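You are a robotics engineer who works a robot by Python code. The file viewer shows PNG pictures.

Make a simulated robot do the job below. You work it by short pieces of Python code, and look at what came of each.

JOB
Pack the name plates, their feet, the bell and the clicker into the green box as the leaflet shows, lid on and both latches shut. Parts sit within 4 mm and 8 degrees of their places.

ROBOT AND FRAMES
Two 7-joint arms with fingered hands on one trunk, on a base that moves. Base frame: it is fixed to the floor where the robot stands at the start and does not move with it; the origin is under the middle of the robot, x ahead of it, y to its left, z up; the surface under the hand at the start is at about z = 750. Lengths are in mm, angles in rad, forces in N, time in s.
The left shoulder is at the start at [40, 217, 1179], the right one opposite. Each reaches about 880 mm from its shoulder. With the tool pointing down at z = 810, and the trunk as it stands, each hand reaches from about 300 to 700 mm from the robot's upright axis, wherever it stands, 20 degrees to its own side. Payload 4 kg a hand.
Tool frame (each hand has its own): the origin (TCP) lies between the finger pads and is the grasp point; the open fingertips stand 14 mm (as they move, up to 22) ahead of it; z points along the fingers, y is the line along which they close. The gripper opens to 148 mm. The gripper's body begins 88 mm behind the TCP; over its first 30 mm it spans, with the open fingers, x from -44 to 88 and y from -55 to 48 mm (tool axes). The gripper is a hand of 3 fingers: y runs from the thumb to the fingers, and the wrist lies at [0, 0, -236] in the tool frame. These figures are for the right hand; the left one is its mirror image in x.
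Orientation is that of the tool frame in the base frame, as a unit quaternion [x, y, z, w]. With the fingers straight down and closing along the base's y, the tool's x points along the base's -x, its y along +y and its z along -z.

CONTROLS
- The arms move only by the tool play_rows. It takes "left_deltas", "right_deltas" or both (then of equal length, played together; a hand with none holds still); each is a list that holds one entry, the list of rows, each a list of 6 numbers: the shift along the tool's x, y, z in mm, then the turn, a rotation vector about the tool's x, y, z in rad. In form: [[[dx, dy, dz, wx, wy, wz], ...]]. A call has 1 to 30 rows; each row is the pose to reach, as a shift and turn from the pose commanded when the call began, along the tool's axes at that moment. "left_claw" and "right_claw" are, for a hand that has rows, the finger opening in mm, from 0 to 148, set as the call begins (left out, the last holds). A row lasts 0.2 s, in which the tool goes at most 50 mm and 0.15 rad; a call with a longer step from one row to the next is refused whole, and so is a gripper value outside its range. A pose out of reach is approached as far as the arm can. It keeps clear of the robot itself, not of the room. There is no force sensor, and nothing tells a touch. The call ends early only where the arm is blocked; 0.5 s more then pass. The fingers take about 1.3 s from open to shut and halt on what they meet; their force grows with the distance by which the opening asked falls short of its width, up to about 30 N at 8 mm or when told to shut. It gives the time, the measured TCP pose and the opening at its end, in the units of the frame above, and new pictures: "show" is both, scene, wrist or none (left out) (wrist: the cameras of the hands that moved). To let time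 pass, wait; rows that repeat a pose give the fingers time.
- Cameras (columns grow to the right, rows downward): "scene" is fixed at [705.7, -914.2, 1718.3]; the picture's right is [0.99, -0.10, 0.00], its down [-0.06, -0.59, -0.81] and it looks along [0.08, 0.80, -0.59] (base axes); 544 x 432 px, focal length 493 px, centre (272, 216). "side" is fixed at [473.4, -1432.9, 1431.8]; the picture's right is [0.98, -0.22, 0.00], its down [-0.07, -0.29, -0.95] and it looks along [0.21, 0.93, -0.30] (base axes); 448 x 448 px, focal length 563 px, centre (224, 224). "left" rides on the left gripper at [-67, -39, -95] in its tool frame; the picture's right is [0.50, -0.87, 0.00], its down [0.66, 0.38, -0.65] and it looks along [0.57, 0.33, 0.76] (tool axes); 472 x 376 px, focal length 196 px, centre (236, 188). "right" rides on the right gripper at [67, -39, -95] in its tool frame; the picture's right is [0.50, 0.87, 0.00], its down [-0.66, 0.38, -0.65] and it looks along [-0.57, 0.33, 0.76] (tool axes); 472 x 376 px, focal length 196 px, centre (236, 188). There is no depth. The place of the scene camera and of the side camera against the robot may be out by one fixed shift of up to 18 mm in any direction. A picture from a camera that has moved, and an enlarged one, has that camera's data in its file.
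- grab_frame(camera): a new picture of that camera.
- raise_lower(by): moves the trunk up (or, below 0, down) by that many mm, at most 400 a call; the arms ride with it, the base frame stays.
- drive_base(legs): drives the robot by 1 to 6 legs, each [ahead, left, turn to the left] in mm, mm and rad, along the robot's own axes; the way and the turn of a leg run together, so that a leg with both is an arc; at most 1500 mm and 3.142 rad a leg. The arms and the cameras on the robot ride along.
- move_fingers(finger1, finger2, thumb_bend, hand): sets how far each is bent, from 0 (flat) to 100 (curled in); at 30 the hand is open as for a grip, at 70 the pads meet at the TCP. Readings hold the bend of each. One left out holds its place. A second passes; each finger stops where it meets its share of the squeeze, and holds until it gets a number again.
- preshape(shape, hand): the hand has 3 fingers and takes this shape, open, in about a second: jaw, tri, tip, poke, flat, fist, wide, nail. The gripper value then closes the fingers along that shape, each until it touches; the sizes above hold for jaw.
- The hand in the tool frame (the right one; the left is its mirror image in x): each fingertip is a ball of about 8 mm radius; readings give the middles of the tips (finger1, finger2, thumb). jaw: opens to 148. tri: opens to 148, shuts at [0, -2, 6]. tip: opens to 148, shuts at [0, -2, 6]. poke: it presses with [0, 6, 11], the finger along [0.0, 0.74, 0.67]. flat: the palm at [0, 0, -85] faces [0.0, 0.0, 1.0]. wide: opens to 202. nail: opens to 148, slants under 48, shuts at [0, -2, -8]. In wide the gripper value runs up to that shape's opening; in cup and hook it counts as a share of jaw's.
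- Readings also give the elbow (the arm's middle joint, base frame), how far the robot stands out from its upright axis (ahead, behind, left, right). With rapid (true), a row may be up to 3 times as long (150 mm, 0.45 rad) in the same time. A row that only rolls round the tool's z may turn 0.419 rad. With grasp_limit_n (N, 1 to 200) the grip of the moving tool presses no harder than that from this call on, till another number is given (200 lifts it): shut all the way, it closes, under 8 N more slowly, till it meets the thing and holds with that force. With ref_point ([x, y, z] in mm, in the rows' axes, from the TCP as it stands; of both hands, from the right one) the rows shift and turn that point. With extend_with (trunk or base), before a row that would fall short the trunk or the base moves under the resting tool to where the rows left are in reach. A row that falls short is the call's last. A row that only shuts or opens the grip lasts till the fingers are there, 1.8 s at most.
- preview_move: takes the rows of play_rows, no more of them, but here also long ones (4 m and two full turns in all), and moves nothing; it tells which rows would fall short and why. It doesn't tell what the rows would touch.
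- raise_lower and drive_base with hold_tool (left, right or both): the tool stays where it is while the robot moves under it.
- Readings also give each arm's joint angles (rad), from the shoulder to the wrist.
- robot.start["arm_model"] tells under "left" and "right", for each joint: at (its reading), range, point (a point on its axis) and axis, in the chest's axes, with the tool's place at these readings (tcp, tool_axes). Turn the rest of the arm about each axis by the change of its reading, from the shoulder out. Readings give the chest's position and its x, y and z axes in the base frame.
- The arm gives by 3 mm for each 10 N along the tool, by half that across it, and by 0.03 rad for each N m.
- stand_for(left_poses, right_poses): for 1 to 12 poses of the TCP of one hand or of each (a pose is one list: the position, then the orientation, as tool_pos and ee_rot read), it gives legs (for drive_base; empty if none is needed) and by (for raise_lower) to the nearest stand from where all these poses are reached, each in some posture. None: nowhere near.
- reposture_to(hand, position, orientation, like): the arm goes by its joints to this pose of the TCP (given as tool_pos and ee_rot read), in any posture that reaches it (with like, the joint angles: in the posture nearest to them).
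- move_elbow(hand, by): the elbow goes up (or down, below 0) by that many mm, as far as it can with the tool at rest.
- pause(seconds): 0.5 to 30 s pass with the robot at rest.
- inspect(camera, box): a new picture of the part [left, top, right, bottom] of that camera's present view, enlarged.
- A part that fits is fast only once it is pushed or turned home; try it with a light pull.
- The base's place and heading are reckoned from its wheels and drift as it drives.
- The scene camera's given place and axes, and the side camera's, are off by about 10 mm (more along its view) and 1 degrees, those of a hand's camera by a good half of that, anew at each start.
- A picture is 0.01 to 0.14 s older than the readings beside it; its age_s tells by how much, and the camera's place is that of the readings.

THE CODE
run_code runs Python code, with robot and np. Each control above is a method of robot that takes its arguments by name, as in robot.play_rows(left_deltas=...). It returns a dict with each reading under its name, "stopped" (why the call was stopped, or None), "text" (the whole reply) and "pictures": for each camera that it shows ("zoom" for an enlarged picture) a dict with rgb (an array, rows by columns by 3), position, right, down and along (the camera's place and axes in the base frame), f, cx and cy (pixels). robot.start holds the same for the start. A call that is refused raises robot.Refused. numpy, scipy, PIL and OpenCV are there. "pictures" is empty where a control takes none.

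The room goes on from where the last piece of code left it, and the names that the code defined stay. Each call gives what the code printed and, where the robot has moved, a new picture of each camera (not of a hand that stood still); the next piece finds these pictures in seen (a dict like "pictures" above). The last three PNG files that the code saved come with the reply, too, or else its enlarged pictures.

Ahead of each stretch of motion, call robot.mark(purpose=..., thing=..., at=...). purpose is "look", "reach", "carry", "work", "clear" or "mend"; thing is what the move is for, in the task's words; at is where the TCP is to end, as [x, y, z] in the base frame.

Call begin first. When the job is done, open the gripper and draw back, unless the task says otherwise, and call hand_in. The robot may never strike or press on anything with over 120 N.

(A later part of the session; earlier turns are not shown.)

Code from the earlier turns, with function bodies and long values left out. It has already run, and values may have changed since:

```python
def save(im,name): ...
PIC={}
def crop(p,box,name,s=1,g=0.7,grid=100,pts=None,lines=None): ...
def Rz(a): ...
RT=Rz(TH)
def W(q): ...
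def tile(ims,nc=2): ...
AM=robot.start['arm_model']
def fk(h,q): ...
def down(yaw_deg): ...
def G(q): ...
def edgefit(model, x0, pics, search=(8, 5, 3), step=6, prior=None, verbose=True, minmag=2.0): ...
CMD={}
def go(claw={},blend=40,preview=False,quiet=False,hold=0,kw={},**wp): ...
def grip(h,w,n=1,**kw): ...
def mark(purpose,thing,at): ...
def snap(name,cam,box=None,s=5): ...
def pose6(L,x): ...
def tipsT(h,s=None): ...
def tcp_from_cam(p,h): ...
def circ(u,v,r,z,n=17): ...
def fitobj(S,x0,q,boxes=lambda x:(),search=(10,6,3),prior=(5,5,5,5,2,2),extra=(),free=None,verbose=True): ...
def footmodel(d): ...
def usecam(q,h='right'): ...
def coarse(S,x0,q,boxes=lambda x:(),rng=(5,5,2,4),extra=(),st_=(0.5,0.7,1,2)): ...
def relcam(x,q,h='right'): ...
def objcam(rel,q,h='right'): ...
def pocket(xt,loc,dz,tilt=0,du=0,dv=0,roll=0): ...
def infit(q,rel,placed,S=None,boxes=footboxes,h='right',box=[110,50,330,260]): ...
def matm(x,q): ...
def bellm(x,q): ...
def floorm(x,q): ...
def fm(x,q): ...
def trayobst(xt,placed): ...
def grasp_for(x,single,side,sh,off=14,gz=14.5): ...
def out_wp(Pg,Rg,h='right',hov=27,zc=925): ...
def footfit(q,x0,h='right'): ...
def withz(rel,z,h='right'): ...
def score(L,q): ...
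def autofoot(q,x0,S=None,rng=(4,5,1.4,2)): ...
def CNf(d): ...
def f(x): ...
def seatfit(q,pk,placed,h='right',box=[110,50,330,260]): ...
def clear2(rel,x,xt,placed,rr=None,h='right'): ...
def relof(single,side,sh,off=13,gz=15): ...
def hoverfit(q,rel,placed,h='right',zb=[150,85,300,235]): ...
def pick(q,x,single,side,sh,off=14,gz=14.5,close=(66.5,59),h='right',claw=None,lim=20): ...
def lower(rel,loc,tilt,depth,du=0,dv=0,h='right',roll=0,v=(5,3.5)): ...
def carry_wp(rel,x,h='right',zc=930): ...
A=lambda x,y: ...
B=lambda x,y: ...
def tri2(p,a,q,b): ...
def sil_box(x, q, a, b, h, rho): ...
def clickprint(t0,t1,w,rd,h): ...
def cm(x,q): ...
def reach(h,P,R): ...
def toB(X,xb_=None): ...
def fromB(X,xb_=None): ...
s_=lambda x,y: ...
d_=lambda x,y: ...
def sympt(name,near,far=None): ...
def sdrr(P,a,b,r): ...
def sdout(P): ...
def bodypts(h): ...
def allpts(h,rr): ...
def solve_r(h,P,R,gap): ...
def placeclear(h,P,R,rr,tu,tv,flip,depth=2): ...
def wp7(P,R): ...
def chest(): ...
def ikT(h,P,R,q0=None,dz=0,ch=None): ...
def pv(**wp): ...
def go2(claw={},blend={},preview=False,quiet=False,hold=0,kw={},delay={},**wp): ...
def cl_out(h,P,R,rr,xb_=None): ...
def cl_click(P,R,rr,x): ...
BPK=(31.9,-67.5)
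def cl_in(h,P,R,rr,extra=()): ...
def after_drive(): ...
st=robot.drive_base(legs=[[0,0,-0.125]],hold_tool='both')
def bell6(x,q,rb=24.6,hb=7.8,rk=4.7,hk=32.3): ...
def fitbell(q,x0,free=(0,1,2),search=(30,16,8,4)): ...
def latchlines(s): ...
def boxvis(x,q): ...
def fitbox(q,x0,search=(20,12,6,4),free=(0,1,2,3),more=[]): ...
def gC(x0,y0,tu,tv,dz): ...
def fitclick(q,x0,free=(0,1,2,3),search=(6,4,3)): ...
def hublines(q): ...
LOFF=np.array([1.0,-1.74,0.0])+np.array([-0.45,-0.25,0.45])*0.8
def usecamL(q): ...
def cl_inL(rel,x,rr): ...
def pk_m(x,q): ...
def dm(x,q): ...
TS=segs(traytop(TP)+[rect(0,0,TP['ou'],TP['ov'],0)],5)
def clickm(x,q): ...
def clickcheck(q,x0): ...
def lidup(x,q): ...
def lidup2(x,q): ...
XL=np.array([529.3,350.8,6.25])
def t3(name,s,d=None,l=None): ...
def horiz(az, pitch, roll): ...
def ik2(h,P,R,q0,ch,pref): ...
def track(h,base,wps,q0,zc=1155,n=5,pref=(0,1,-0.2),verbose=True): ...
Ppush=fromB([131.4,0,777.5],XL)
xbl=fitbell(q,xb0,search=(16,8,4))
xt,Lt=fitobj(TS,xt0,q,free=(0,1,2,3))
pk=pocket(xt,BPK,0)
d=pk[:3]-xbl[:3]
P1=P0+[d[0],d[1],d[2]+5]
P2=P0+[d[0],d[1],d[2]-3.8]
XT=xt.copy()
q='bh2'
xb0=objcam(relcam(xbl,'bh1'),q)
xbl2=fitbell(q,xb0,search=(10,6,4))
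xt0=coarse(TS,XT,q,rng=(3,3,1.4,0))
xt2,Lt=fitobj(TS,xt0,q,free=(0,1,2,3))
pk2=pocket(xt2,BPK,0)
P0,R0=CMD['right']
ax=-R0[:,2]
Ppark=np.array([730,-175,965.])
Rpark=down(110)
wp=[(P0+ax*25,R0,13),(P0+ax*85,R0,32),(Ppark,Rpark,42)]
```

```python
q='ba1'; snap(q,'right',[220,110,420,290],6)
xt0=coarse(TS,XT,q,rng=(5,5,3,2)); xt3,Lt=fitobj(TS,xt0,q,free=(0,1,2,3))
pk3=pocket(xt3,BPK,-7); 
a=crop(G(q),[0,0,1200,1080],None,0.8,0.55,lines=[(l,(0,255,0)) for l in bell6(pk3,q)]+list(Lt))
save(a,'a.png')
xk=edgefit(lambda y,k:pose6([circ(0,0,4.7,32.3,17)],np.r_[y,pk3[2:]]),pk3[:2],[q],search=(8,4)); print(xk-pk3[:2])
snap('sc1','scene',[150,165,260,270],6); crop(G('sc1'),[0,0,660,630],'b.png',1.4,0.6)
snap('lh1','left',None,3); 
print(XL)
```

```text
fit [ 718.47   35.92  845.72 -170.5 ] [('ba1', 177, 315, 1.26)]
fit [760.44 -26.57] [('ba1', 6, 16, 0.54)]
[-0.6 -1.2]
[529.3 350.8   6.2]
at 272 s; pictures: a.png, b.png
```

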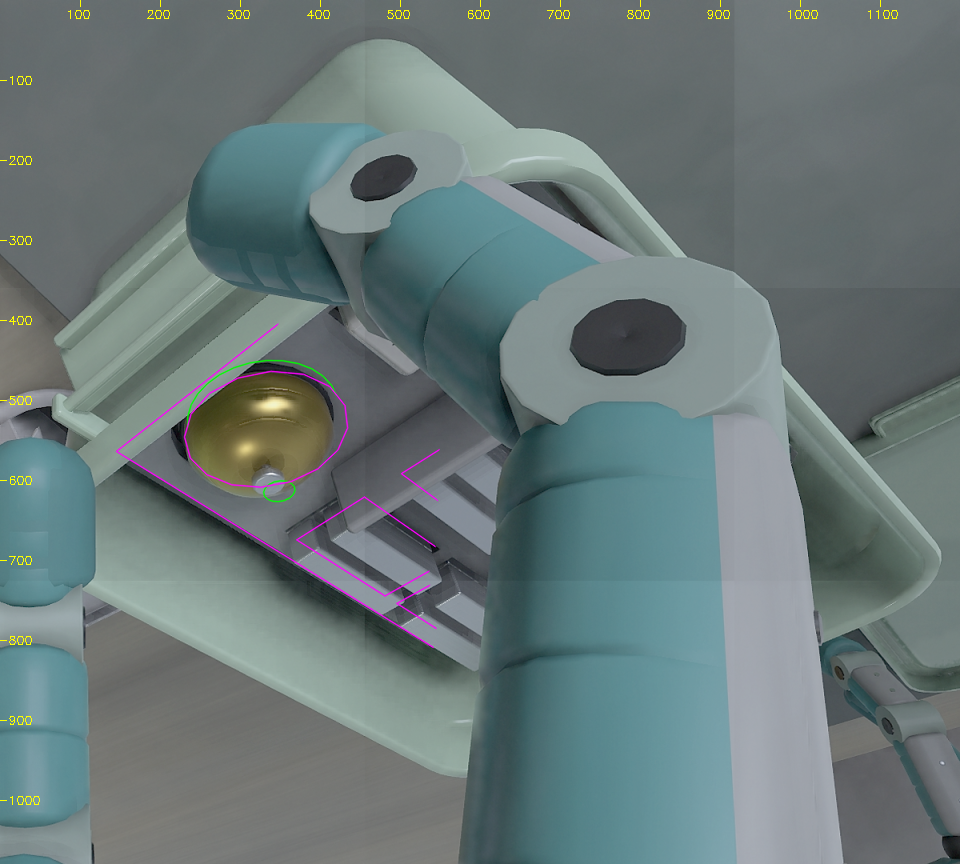

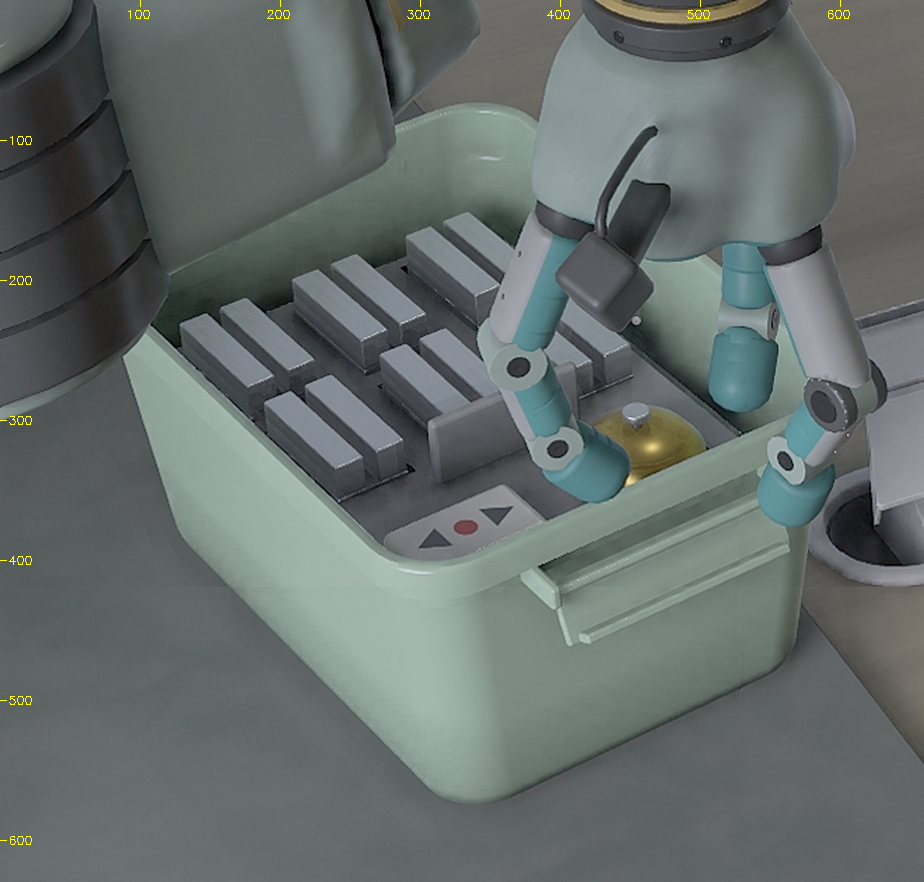

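```python
q='ba1'
xt3,Lt=fitobj(TS,np.r_[721.5,33,842,-170,0,0],q,free=(0,1,3),search=(10,6,3))
pk3=pocket(xt3,BPK,-7)
a=crop(G(q),[150,380,550,720],None,2.2,0.55,lines=[(l,(0,255,0)) for l in bell6(pk3,q)]+list(Lt))
b=crop(G(q),[150,380,550,720],None,2.2,0.55)
save(tile([a,b]),'a.png')
snap('lf9','scene',[280,60,390,170],6); crop(G('lf9'),[0,0,660,660],'b.png',1.6,0.8,grid=0)
snap('lf10','side',[225,135,315,215],6); crop(G('lf10'),[0,0,540,480],'c.png',2,0.8,grid=0)
```

```text
fit [ 721.62   33.33 -170.67] [('ba1', 182, 339, 0.95)]
at 272 s; pictures: a.png, b.png, c.png
```

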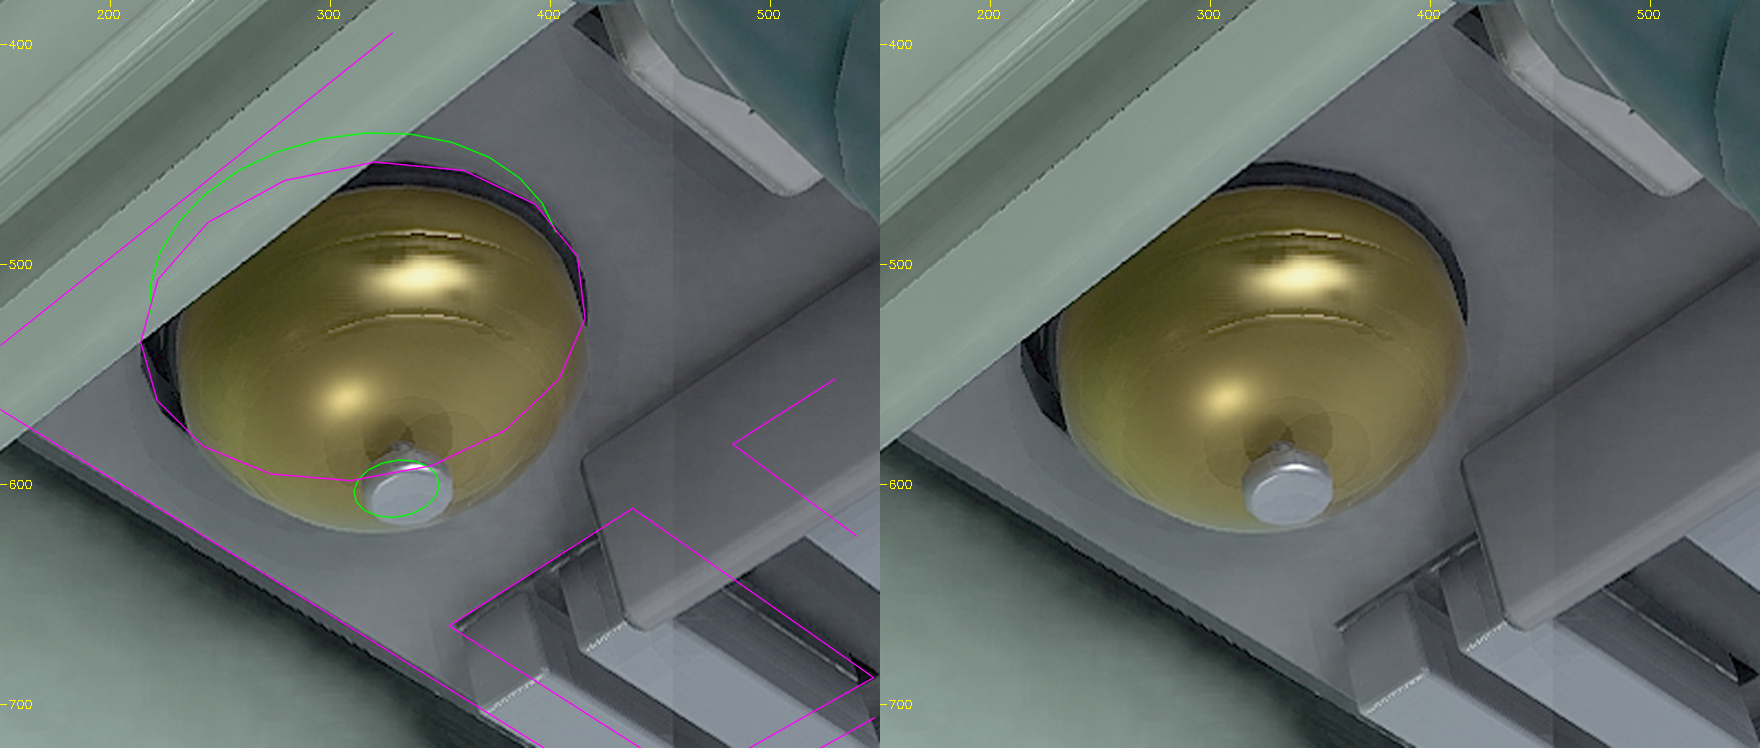

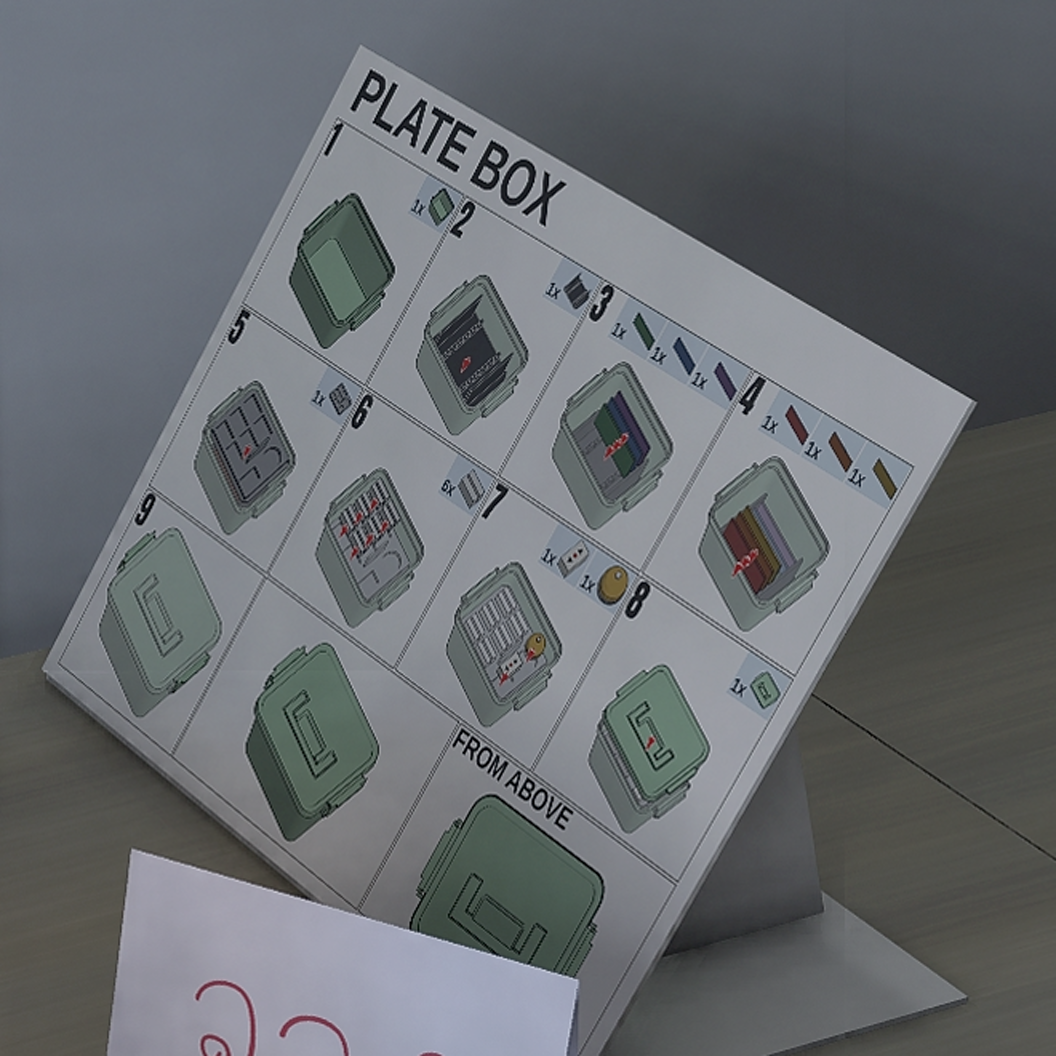

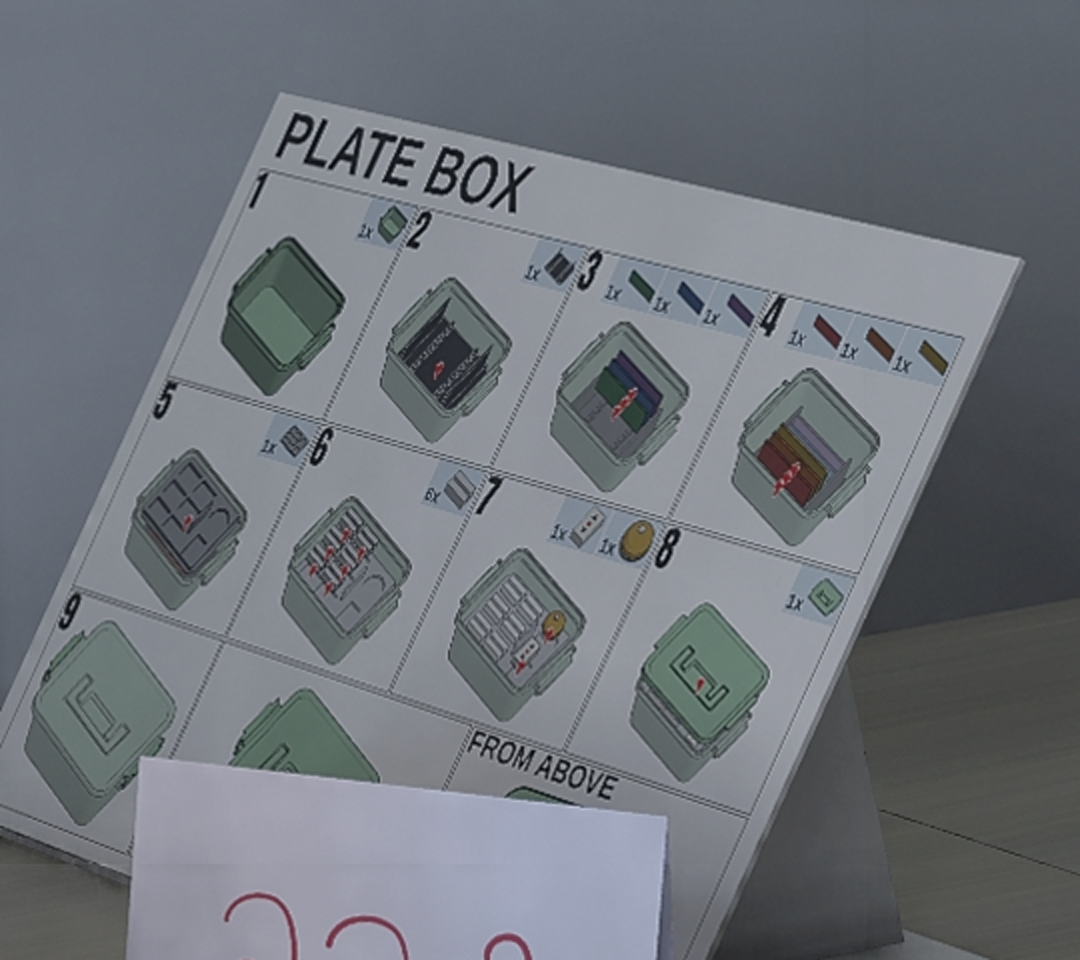

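```python
snap('lh1','left',[0,0,270,300],5)
crop(G('lh1'),[0,0,1350,1500],'a.png',0.85,0.6)
a=crop(G('lf9'),[350,395,470,535],None,6,0.8,grid=0); b=crop(G('lf9'),[140,390,260,530],None,6,0.8,grid=0)
save(tile([a,b]),'b.png')
snap('wl','scene',[295,250,425,350],6); crop(G('wl'),[0,0,780,600],'c.png',1.5,0.8,grid=0)
```

```text
at 272 s; pictures: a.png, b.png, c.png
```

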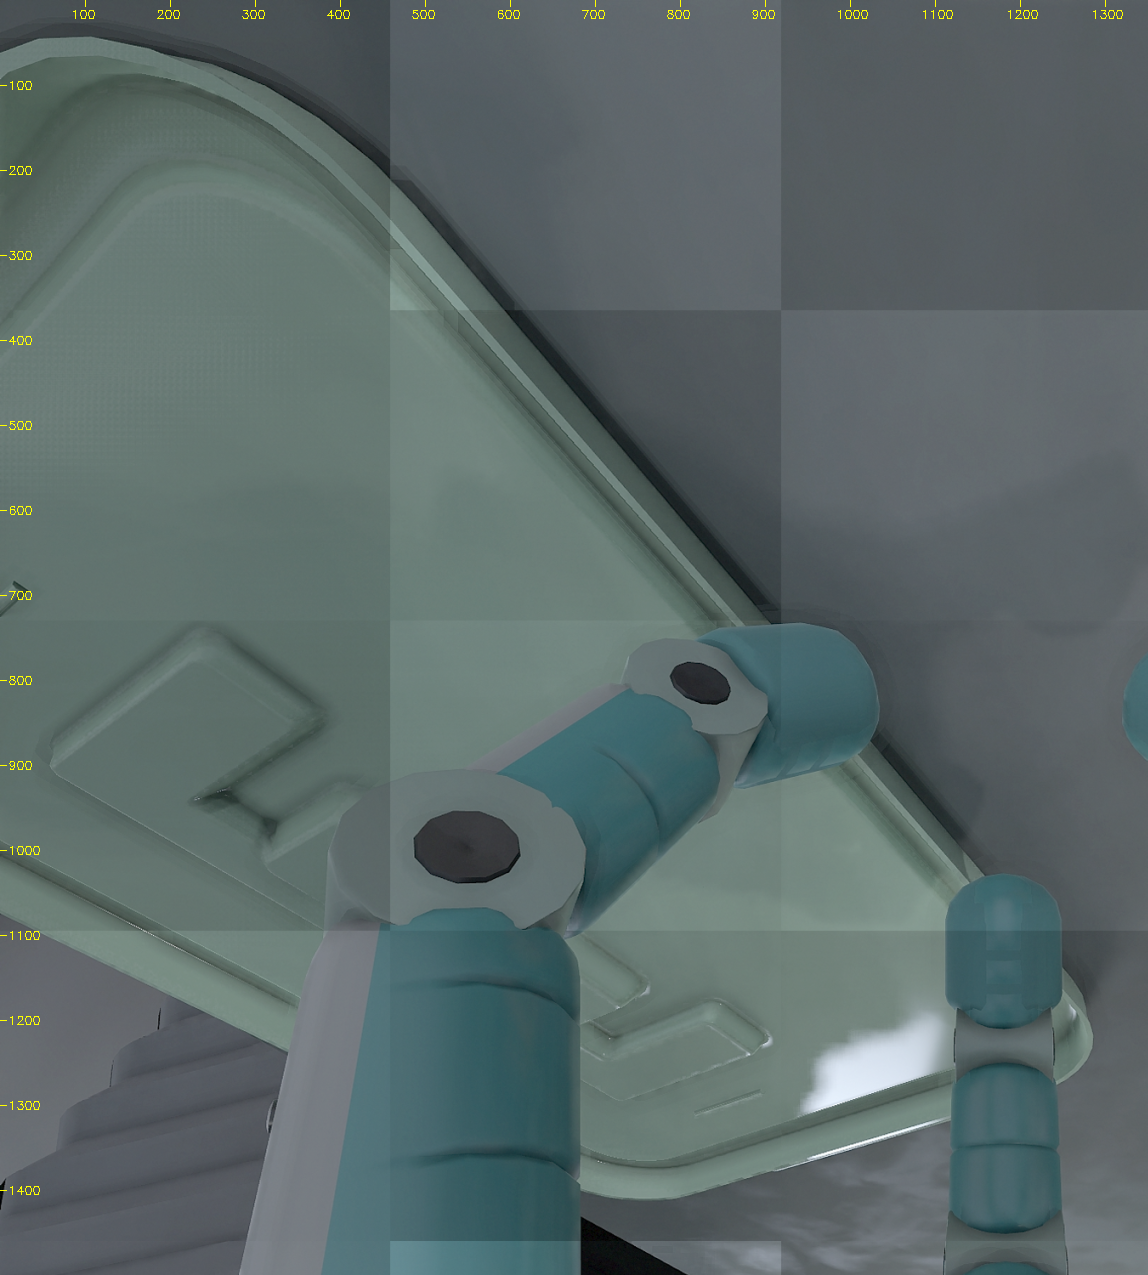

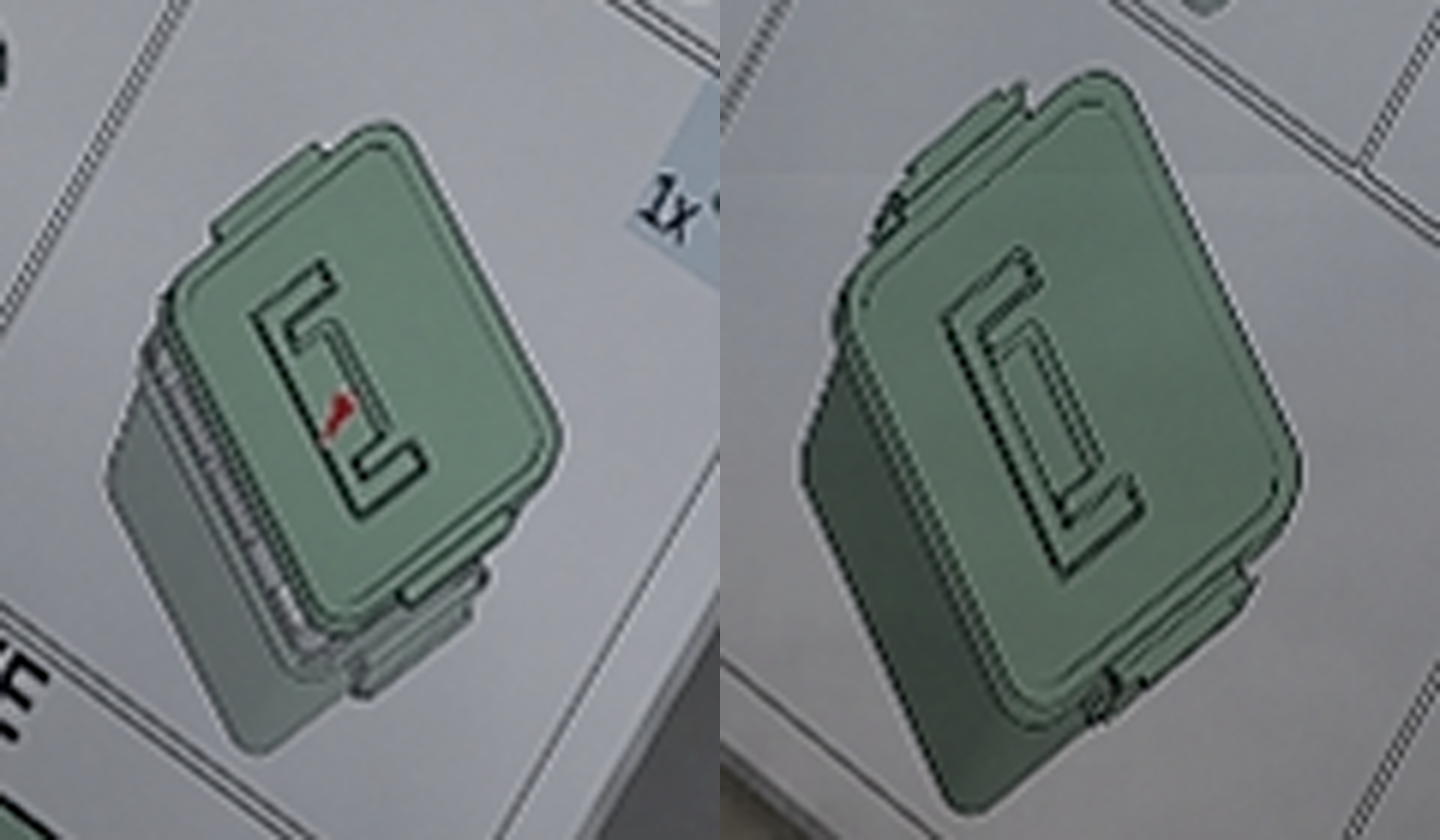

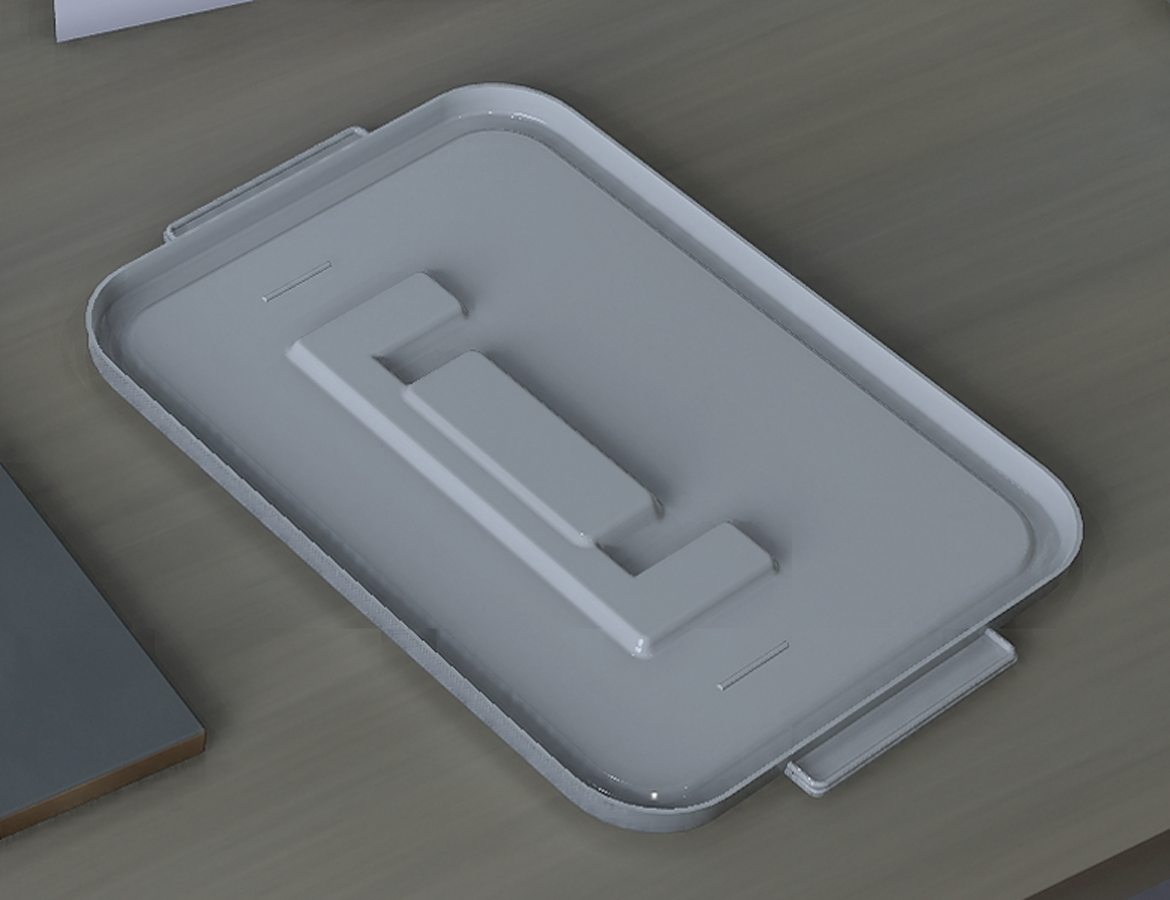

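```python
q='lh1'
full=lambda y:np.r_[y,762,96.9,127.3,29.6,11.1,41,9.7,4.5]
xl=edgefit(lambda y,k:lidup(full(y),k),XL,[q],search=(14,8,4))
crop(G(q),[0,0,1350,1500],'a.png',0.75,0.6,lines=lidup(full(xl),q))
print(XL,xl,Ppush,CMD['left'][0],tcp_from_cam(PIC[q],'left')[0],LOFF)
print(toB(tipsT('left'),xl))
```

```text
fit [531.5  350.89   7.3 ] [('lh1', 254, 544, 1.5)]
[529.3 350.8   6.2] [531.5 350.9   7.3] [659.9 365.1 777.5] [659.9 365.1 807.5] [659.  362.9 807.4] [ 0.6 -1.9  0.4]
[[112.6  20.6 800.3]
 [112.7 -31.  801. ]
 [156.   -6.1 800.9]]
at 272 s; pictures: a.png
```

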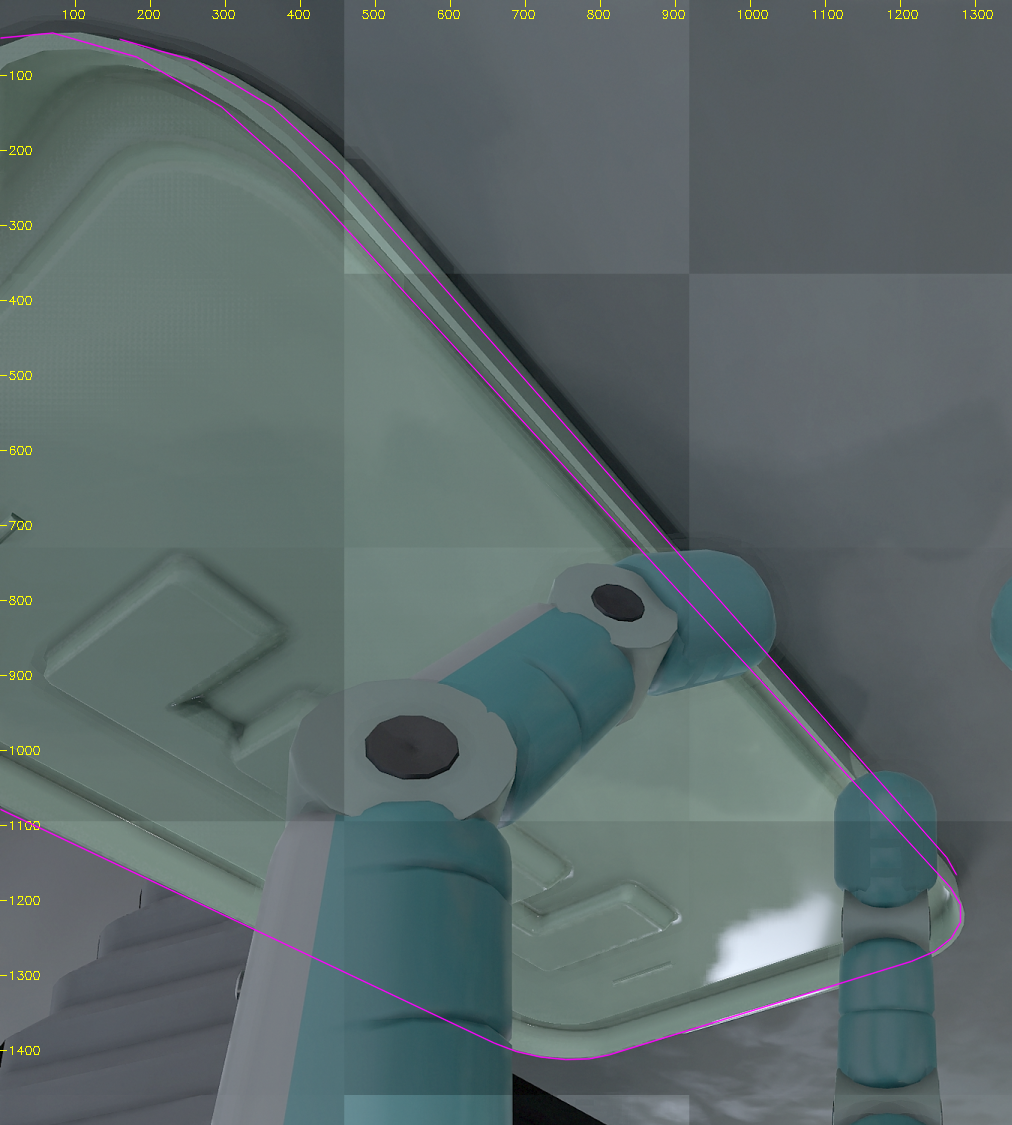

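```python
XL1=np.array([531.5,350.9,6.8])
Rl=down(186.5)
Pa=fromB([137,0,0],XL1); Pa[2]=778.5
Pb=Pa+Rz(np.radians(6.5))@[-99,0,0]
print(Pa,Pb)
usecamL('lh1')
mark('work','lid',Pb)
go(left=[(Pa+[0,0,10],Rl,14),(Pa,Rl,8),(Pa+(Pb-Pa)*0.18,Rl,9),(Pb,Rl,20)],claw={'left':66},blend=4)
```

```text
[667.5 367.1 778.5] [569.2 355.9 778.5]
10 rows
left at [568.2 355.7 778.2] yaw -173.9 z-axis [-0.    -0.003 -1.   ] off [-1.  -0.2 -0.3] [-0.2  0.  -0.4] open 65.0 bend [52.0, 52.0, 52.0] 
   tips [[-35.9, 20.1, 5.4], [36.0, 20.3, 5.7], [0.3, -41.1, 5.3]] q [1.031, 1.038, -1.314, 1.976, -2.456, 1.78, 0.538] elbow [ 385.   569.5 1054.2]
t 274.6 stopped None chest z 1152.7
at 275 s; pictures: scene, left, side
```

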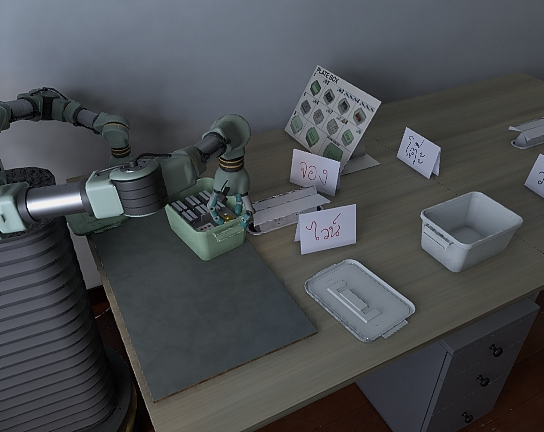

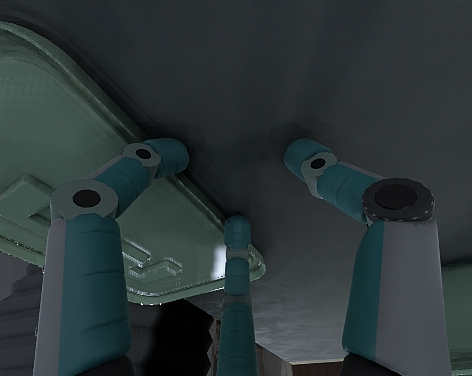

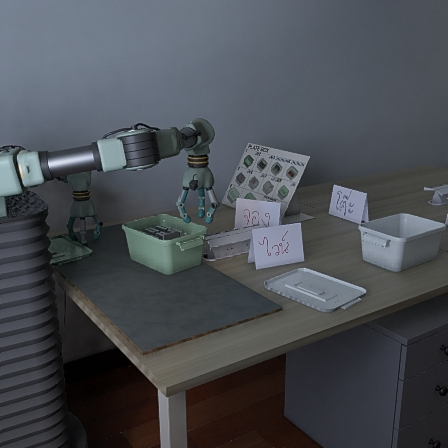

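```python
q='lh2'; snap(q,'left',[0,0,280,320],4)
x0=XL1+np.r_[Rz(np.radians(6.5))[:2,:2]@[-88,0],0]
xl2=edgefit(lambda y,k:lidup(full(y),k),x0,[q],search=(14,8,4)); print(x0,xl2)
crop(G(q),[0,0,1120,1280],'a.png',0.8,0.6,lines=lidup(full(xl2),q))
snap('sd2','side',[30,200,140,290],6)
crop(G('sd2'),[0,0,660,540],'b.png',1.5,0.6,lines=lidup(full(xl2),'sd2')+[(np.array([[392,-400,753],[392,600,753]]),(0,255,0)),(np.array([[407,-400,762],[407,509,762]]),(255,255,0))])
print(st['robot x, y, heading'],chest(), AM['left']['range'])
print(st['text'][-1500:])
```

```text
fit [444.41 339.17   6.64] [('lh2', 281, 529, 0.97)]
[444.1 340.9   6.8] [444.4 339.2   6.6]
[95.9, 108.4, 0.31] (array([ 133.7,   70.7, 1152.7]), array([[ 1. ,  0.1,  0. ],
       [-0.1,  1. ,  0. ],
       [-0. , -0. ,  1. ]])) [[-1.15192, 2.96706], [-0.40143, 2.56563], [-2.56563, 2.56563], [0.03491, 2.51327], [-2.86234, 2.86234], [-2.86234, 2.86234], [-3.00197, 3.00197]]
t: 274.6
left_tool_pos: [398.3, 539.2, 778.2]
left_ee_rot: [0.856, -0.518, 0.001, 0.001]
left_opening: 65.0
left_shape: jaw
left_bend: [52.0, 52.0, 52.0]
left_fingertips: [[-35.9, 20.1, 5.4], [36.0, 20.3, 5.7], [0.3, -41.1, 5.3]]
left_joint angles: [1.031, 1.038, -1.314, 1.976, -2.456, 1.78, 0.538]
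left_elbow: [149.5, 671.0, 1054.2]
right_tool_pos: [741.0, 104.5, 966.0]
right_ee_rot: [-0.354, 0.935, 0.0, 0.0]
right_opening: 51.0
right_shape: jaw
right_bend: [57.0, 57.0, 56.0]
right_fingertips: [[27.6, 16.7, 4.9], [-29.2, 15.5, 6.1], [-0.7, -32.6, 6.2]]
right_joint angles: [1.751, 0.466, -1.759, 1.161, -1.976, 1.861, 1.241]
right_elbow: [560.1, -110.0, 1209.2]
left joints allow a turn about the tool's z of: [3.84, -2.793]
trunk travel left (down, up): [-327.0, 179.0]
robot x, y, heading: [95.9, 108.4, 0.31]
stands out: [667.0, 276.0, 590.0, 428.0]
chest position: [98.5, 114.8, 1152.7]
chest axes: [[0.9526, 0.304, -0.0045], [-0.304, 0.9527, -0.0008], [0.004, 0.0021, 1.0]]
at 275 s; pictures: a.png, b.png
```

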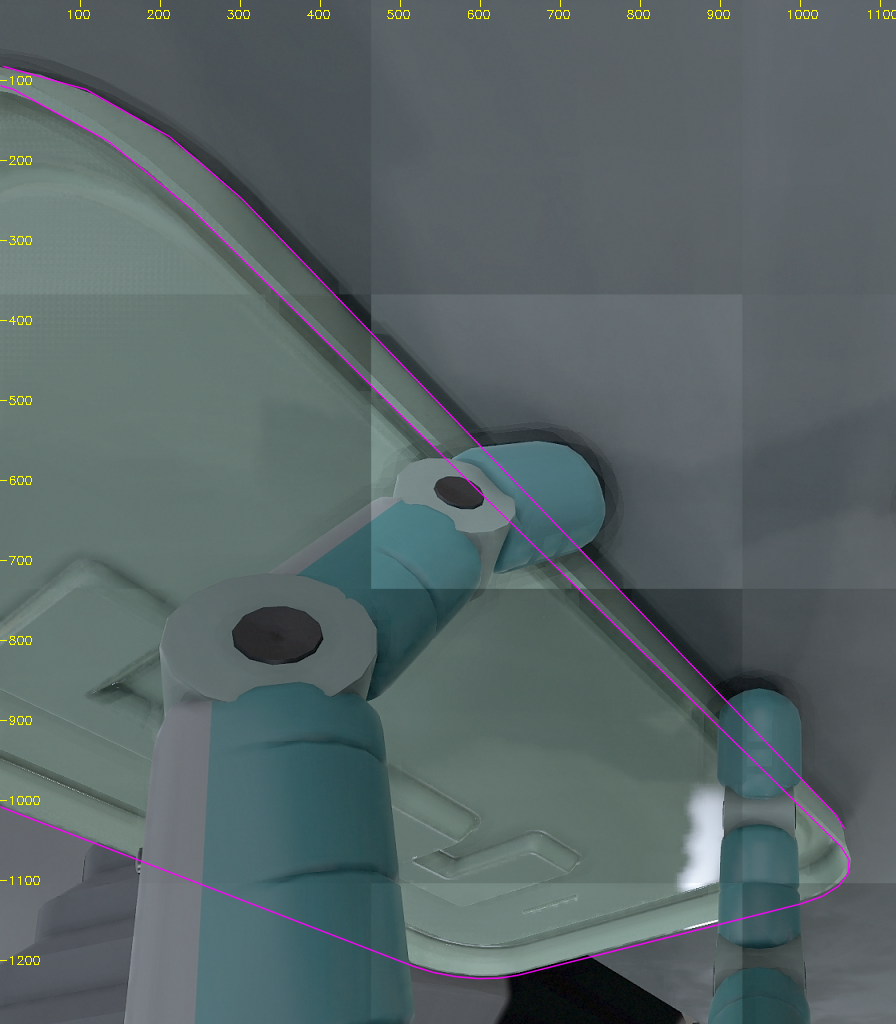

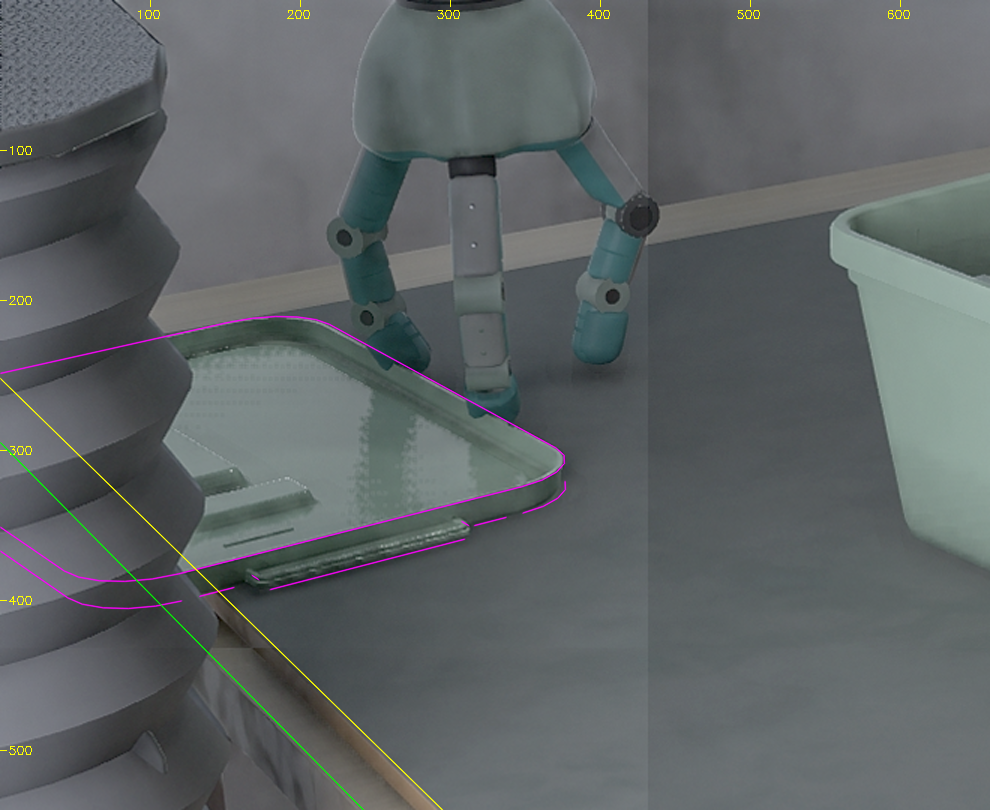

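```python
XL2=xl2.copy()
az=XL2[2]
Pp=fromB([-96.9+26-6,0,0],XL2); Pp[2]=764; print(Pp)
Rp=horiz(az,0,0)
Ppre=Pp+Rz(np.radians(az))@[-50,0,0]
Pfin=fromB([-96.9+26-6-33,0,0]); Pfin[2]=890; print(Pfin)
wps=[('hi',Ppre+[0,0,110],Rp),('pre',Ppre,Rp),('pinch',Pp,Rp),('lift',Pp+[10,-5,110],Rp),('r45',[420,290,930],horiz(az,0,-45)),('r90',[470,220,960],horiz(8,0,-90)),('r135',[530,110,965],horiz(9,0,-135)),('r180',Pfin+[0,0,60],horiz(10,0,-180)),('set',Pfin,horiz(10,0,-180)),('push',Pfin+[45,8,0],horiz(10,0,-180))]
for base in [(0,-40,0),(20,-20,0),(40,-40,0),(30,0,0)]:
    print(base); track('left',base,[wps[0]]+wps,[0.1,1.1,-1.3,1.9,-0.8,-1.6,-0.4])
```

```text
[368.  330.3 764. ]
[613.9  17.2 890. ]
(0, -40, 0)
 hi     err   0.0 q [ 0.   1.3 -1.4  2.4 -0.8 -1.9 -0.5] elbow [  49.  522. 1036.] col 348
 pre    err   0.0 q [ 0.1  1.1 -1.5  2.  -0.8 -1.9 -0.3] elbow [ 56. 488. 966.] col 348
 pinch  err   0.0 q [ 0.1  1.1 -1.5  1.9 -0.8 -1.8 -0.3] elbow [ 73. 487. 965.] col 368
 lift   err   0.0 q [ 0.1  1.3 -1.3  2.3 -0.7 -1.7 -0.6] elbow [  66.  518. 1027.] col 367
 r45    err   0.0 q [ 0.3  1.2 -1.2  2.5 -0.5 -1.7 -0.1] elbow [  91.  511. 1016.] col 355
 r90    err   0.0 q [ 0.6  1.  -1.3  2.5 -0.2 -1.9  0.6] elbow [174. 459. 966.] col 328
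 r135   err   0.0 q [ 0.8  0.6 -1.4  2.3  0.  -2.1  1.3] elbow [271. 349. 930.] col 318
 r180   err   0.0 q [ 0.9  0.3 -1.4  1.8  0.  -2.   2.1] elbow [325. 249. 936.] col 377
 set    err   0.0 q [ 0.8  0.3 -1.4  1.7 -0.1 -1.9  2.1] elbow [302. 244. 908.] col 371
 push   err   0.0 q [ 0.9  0.2 -1.4  1.5 -0.2 -1.7  2.1] elbow [318. 239. 925.] col 403
(20, -20, 0)
 hi     err   0.0 q [ 0.   1.3 -1.5  2.4 -0.8 -2.  -0.5] elbow [  67.  536. 1019.] col 324
 pre    err   0.0 q [ 0.   1.1 -1.5  2.  -0.8 -2.  -0.3] elbow [ 70. 501. 954.] col 324
 pinch  err   0.0 q [ 0.1  1.1 -1.5  2.  -0.8 -1.8 -0.3] elbow [ 88. 501. 956.] col 343
 lift   err   0.0 q [ 0.1  1.2 -1.4  2.4 -0.7 -1.8 -0.6] elbow [  85.  533. 1014.] col 341
 r45    err   6.3 q [-0.3  0.9 -0.5  2.5 -0.7 -1.2 -0.5] elbow [  7. 477. 928.] col 331
 r90    err  11.3 q [-0.1  0.5 -0.5  2.5 -0.4 -1.2 -0.3] elbow [ 62. 363. 830.] col 303
 r135   err   1.5 q [ 0.7  0.5 -1.4  2.3  0.  -2.2  1.3] elbow [291. 348. 915.] col 292
 r180   err   0.0 q [ 0.9  0.2 -1.4  1.9  0.  -2.1  2.1] elbow [341. 252. 926.] col 357
 set    err   0.0 q [ 0.8  0.2 -1.4  1.7 -0.1 -1.9  2.1] elbow [317. 248. 899.] col 352
 push   err   0.0 q [ 0.8  0.2 -1.4  1.6 -0.2 -1.8  2.1] elbow [333. 246. 916.] col 385
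(40, -40, 0)
 hi     err   0.0 q [-0.   1.3 -1.6  2.4 -0.8 -2.  -0.4] elbow [  81.  523. 1039.] col 340
 pre    err   0.0 q [ 0.   1.1 -1.6  2.  -0.8 -2.  -0.2] elbow [ 82. 489. 967.] col 340
 pinch  err   0.0 q [ 0.1  1.1 -1.5  2.  -0.8 -1.9 -0.3] elbow [ 99. 490. 969.] col 356
 lift   err   0.0 q [ 0.1  1.3 -1.4  2.4 -0.8 -1.8 -0.5] elbow [  94.  521. 1035.] col 354
 r45    err   8.6 q [-0.6  0.8 -0.2  2.5 -0.8 -1.  -0.6] elbow [-24. 447. 933.] col 340
 r90    err  20.2 q [-0.3  0.2 -0.1  2.5 -0.3 -0.8 -0.8] elbow [ 10. 250. 804.] col 273
 r135   err  14.2 q [ 0.7  0.6 -1.4  2.4 -0.  -2.2  1.3] elbow [294. 348. 912.] col 281
 r180   err   0.0 q [ 0.8  0.3 -1.4  1.9  0.  -2.1  2.1] elbow [350. 252. 920.] col 342
 set    err   0.0 q [ 0.7  0.3 -1.4  1.8 -0.1 -2.   2.1] elbow [325. 250. 893.] col 338
 push   err   0.0 q [ 0.8  0.3 -1.4  1.7 -0.1 -1.8  2.1] elbow [343. 250. 911.] col 377
(30, 0, 0)
 hi     err   0.0 q [ 0.   1.2 -1.5  2.4 -0.8 -2.  -0.5] elbow [ 75. 547. 999.] col 302
 pre    err   0.0 q [ 0.   1.  -1.6  2.  -0.8 -2.  -0.3] elbow [ 76. 513. 942.] col 302
 pinch  err   0.0 q [ 0.1  1.  -1.5  2.  -0.8 -1.9 -0.4] elbow [ 97. 513. 944.] col 320
 lift   err   0.0 q [ 0.1  1.2 -1.4  2.4 -0.7 -1.9 -0.6] elbow [ 97. 545. 997.] col 319
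 r45    err  13.5 q [-0.5  0.4 -0.1  2.5 -0.5 -0.7 -1.2] elbow [-64. 358. 847.] col 305
 r90    err  16.8 q [-0.2  0.2 -0.3  2.5 -0.4 -1.  -0.7] elbow [ 30. 288. 799.] col 260
 r135   err   4.6 q [ 0.7  0.4 -1.4  2.3  0.  -2.3  1.3] elbow [303. 346. 904.] col 277
 r180   err   0.0 q [ 0.8  0.2 -1.4  1.8  0.  -2.1  2.1] elbow [349. 252. 921.] col 347
 set    err   0.0 q [ 0.8  0.2 -1.4  1.7 -0.1 -2.   2.1] elbow [324. 250. 894.] col 340
 push   err   0.0 q [ 0.8  0.2 -1.4  1.6 -0.2 -1.8  2.1] elbow [342. 250. 912.] col 374
at 275 s; pictures: none, as the robot has not moved
```

```python
base=(0,-40,0); chN=(np.array([6,-40,1153.]),np.eye(3))
c0,Rb0=chest()
Pup=CMD['left'][0]+[6,1,130]
q0,e,J=ikT('left',Pup,Rl); print(q0,e)
for Pend in ([300,322,880],[320,325,900],[300,322,830]):
    q1,e,J=ik2('left',np.array(Pend),Rp,np.array([0.1,1.1,-1.3,1.9,-0.8,-1.6,-0.4]),chN,(0,1,-0.2)); print(Pend,q1,e)
    Pn,Rd=allpts('left',[41,41,41])
    for t in np.linspace(0,1,11):
        p,r,J=fk('left',q0*(1-t)+q1*t); p=p+chN[0]; X=Pn@r.T+p
        print('  %.1f'%t,p.round(),r[:,2].round(2),'low %.0f'%(X[:,2]-Rd).min(),'col %.0f'%(np.hypot(X[:,0],X[:,1]+40)-Rd).min())
```

```text
[ 1.3  1.  -1.2  2.  -2.4  2.1  0.4] 4.1063104125793514e-05
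[300, 322, 880] [-0.   1.3 -1.5  2.4 -0.8 -2.  -0.4] 3.4953035550240454e-05
  0.0 [429. 275. 911.] [ 0.  0. -1.] low 897 col 474
  0.1 [428. 235. 862.] [ 0.1 -0.2 -1. ] low 840 col 445
  0.2 [416. 183. 830.] [ 0.1 -0.4 -0.9] low 799 col 409
  0.3 [399. 134. 820.] [ 0.2 -0.6 -0.8] low 781 col 372
  0.4 [385.  98. 828.] [ 0.2 -0.8 -0.6] low 782 col 343
  0.5 [379.  86. 846.] [ 0.4 -0.8 -0.3] low 794 col 328
  0.6 [381. 100. 862.] [ 0.6 -0.8 -0.2] low 807 col 329
  0.7 [381. 140. 871.] [ 0.8 -0.6 -0.1] low 812 col 337
  0.8 [370. 198. 872.] [ 0.9 -0.4 -0. ] low 814 col 338
  0.9 [343. 263. 872.] [ 1.  -0.1 -0. ] low 820 col 343
  1.0 [300. 322. 880.] [1.  0.1 0. ] low 831 col 348
[320, 325, 900] [-0.   1.4 -1.4  2.5 -0.8 -1.9 -0.5] 3.633318655668295e-05
  0.0 [429. 275. 911.] [ 0.  0. -1.] low 897 col 474
  0.1 [427. 235. 865.] [ 0.1 -0.2 -1. ] low 843 col 444
  0.2 [415. 184. 837.] [ 0.1 -0.4 -0.9] low 806 col 408
  0.3 [398. 136. 830.] [ 0.2 -0.6 -0.8] low 791 col 372
  0.4 [385. 100. 841.] [ 0.2 -0.8 -0.6] low 796 col 344
  0.5 [381.  88. 862.] [ 0.4 -0.8 -0.3] low 811 col 331
  0.6 [384. 102. 882.] [ 0.6 -0.8 -0.2] low 827 col 333
  0.7 [388. 142. 893.] [ 0.8 -0.6 -0.1] low 834 col 344
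  0.8 [381. 199. 895.] [ 0.9 -0.4 -0. ] low 838 col 348
  0.9 [358. 264. 894.] [ 1.  -0.1 -0. ] low 843 col 355
  1.0 [320. 325. 900.] [1.  0.1 0. ] low 851 col 362
[300, 322, 830] [ 0.   1.2 -1.5  2.2 -0.8 -2.  -0.4] 2.764821913523988e-05
  0.0 [429. 275. 911.] [ 0.  0. -1.] low 897 col 474
  0.1 [432. 234. 860.] [ 0.1 -0.2 -1. ] low 838 col 449
  0.2 [425. 184. 825.] [ 0.1 -0.4 -0.9] low 794 col 416
  0.3 [412. 135. 810.] [ 0.2 -0.6 -0.8] low 771 col 384
  0.4 [402. 100. 811.] [ 0.3 -0.8 -0.6] low 766 col 359
  0.5 [400.  89. 821.] [ 0.4 -0.8 -0.4] low 770 col 348
  0.6 [401. 105. 830.] [ 0.6 -0.8 -0.2] low 775 col 348
  0.7 [399. 145. 831.] [ 0.8 -0.6 -0.1] low 773 col 350
  0.8 [383. 202. 827.] [ 0.9 -0.4 -0.1] low 770 col 348
  0.9 [349. 266. 823.] [ 1.  -0.1 -0. ] low 773 col 348
  1.0 [300. 322. 830.] [1.  0.1 0. ] low 781 col 348
at 275 s; pictures: none, as the robot has not moved
```

```python
mark('reach','lid',Pp)
P0,R0=CMD['left']
go(left=[(P0+[5,0.5,25],R0,20),(P0+[20,20,160],R0,45)],blend=10,kw={'grasp_limit_n':30})
# base: present reading -> table frame
x,y,hd=st['robot x, y, heading']; aT=np.arctan2(RT[1,0],RT[0,0])
tgt=W([0,-40,0]); d=Rz(-hd)@(tgt-[x,y,0]); dh=aT-hd
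# leg is an arc: chord direction is turned by dh/2
d2=Rz(-dh/2)@d
print(aT,hd,d,dh,d2)
st=robot.drive_base(legs=[[float(d2[0]),float(d2[1]),float(dh)]])
after_drive()
```

```text
7 rows
left at [585.9 375.6 939.3] yaw -173.9 z-axis [-0.002 -0.004 -1.   ] off [-3.2 -0.3  0.8] [-0.2  0.1 -0.4] open 65.0 bend [52.0, 52.0, 52.0] 
   tips [[-35.9, 20.1, 5.4], [36.0, 20.3, 5.7], [0.3, -41.1, 5.3]] q [1.422, 1.093, -1.29, 1.977, -2.32, 2.147, 0.305] elbow [ 395.4  582.  1131.5]
t 276.5 stopped None chest z 1152.7
0.3752457891787809 0.31 [-121.8 -113.9    0. ] 0.06524578917878088 [-125.4 -109.9    0. ]
left at [432.9 298.  940.4] yaw -170.3 z-axis [ 0.001 -0.004 -1.   ] off [-0.  -0.5  0.8] [-0.1 -0.  -0.1] open 65.0 bend [52.0, 52.0, 52.0] 
   tips [[-35.9, 20.1, 5.4], [36.0, 20.3, 5.7], [0.3, -41.1, 5.3]] q [1.422, 1.093, -1.29, 1.979, -2.32, 2.147, 0.305] elbow [ 232.1  489.1 1134.1]
right at [ 610.1 -243.   966. ] yaw 113.7 z-axis [ 0.004  0.    -1.   ] off [-0.6  0.1  0. ] [-0.  -0.   0.1] open 51.1 bend [57.0, 57.0, 56.0] 
   tips [[27.6, 16.7, 4.9], [-29.2, 15.5, 6.1], [-0.7, -32.6, 6.2]] q [1.751, 0.469, -1.758, 1.164, -1.976, 1.861, 1.243] elbow [ 369.3 -391.9 1208.4]
t 278.4 stopped None chest z 1152.6
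[10.8, -37.0, 0.375] chest [   0.3  -37.  1152.6]
at 278 s; pictures: scene, right, left, side
```

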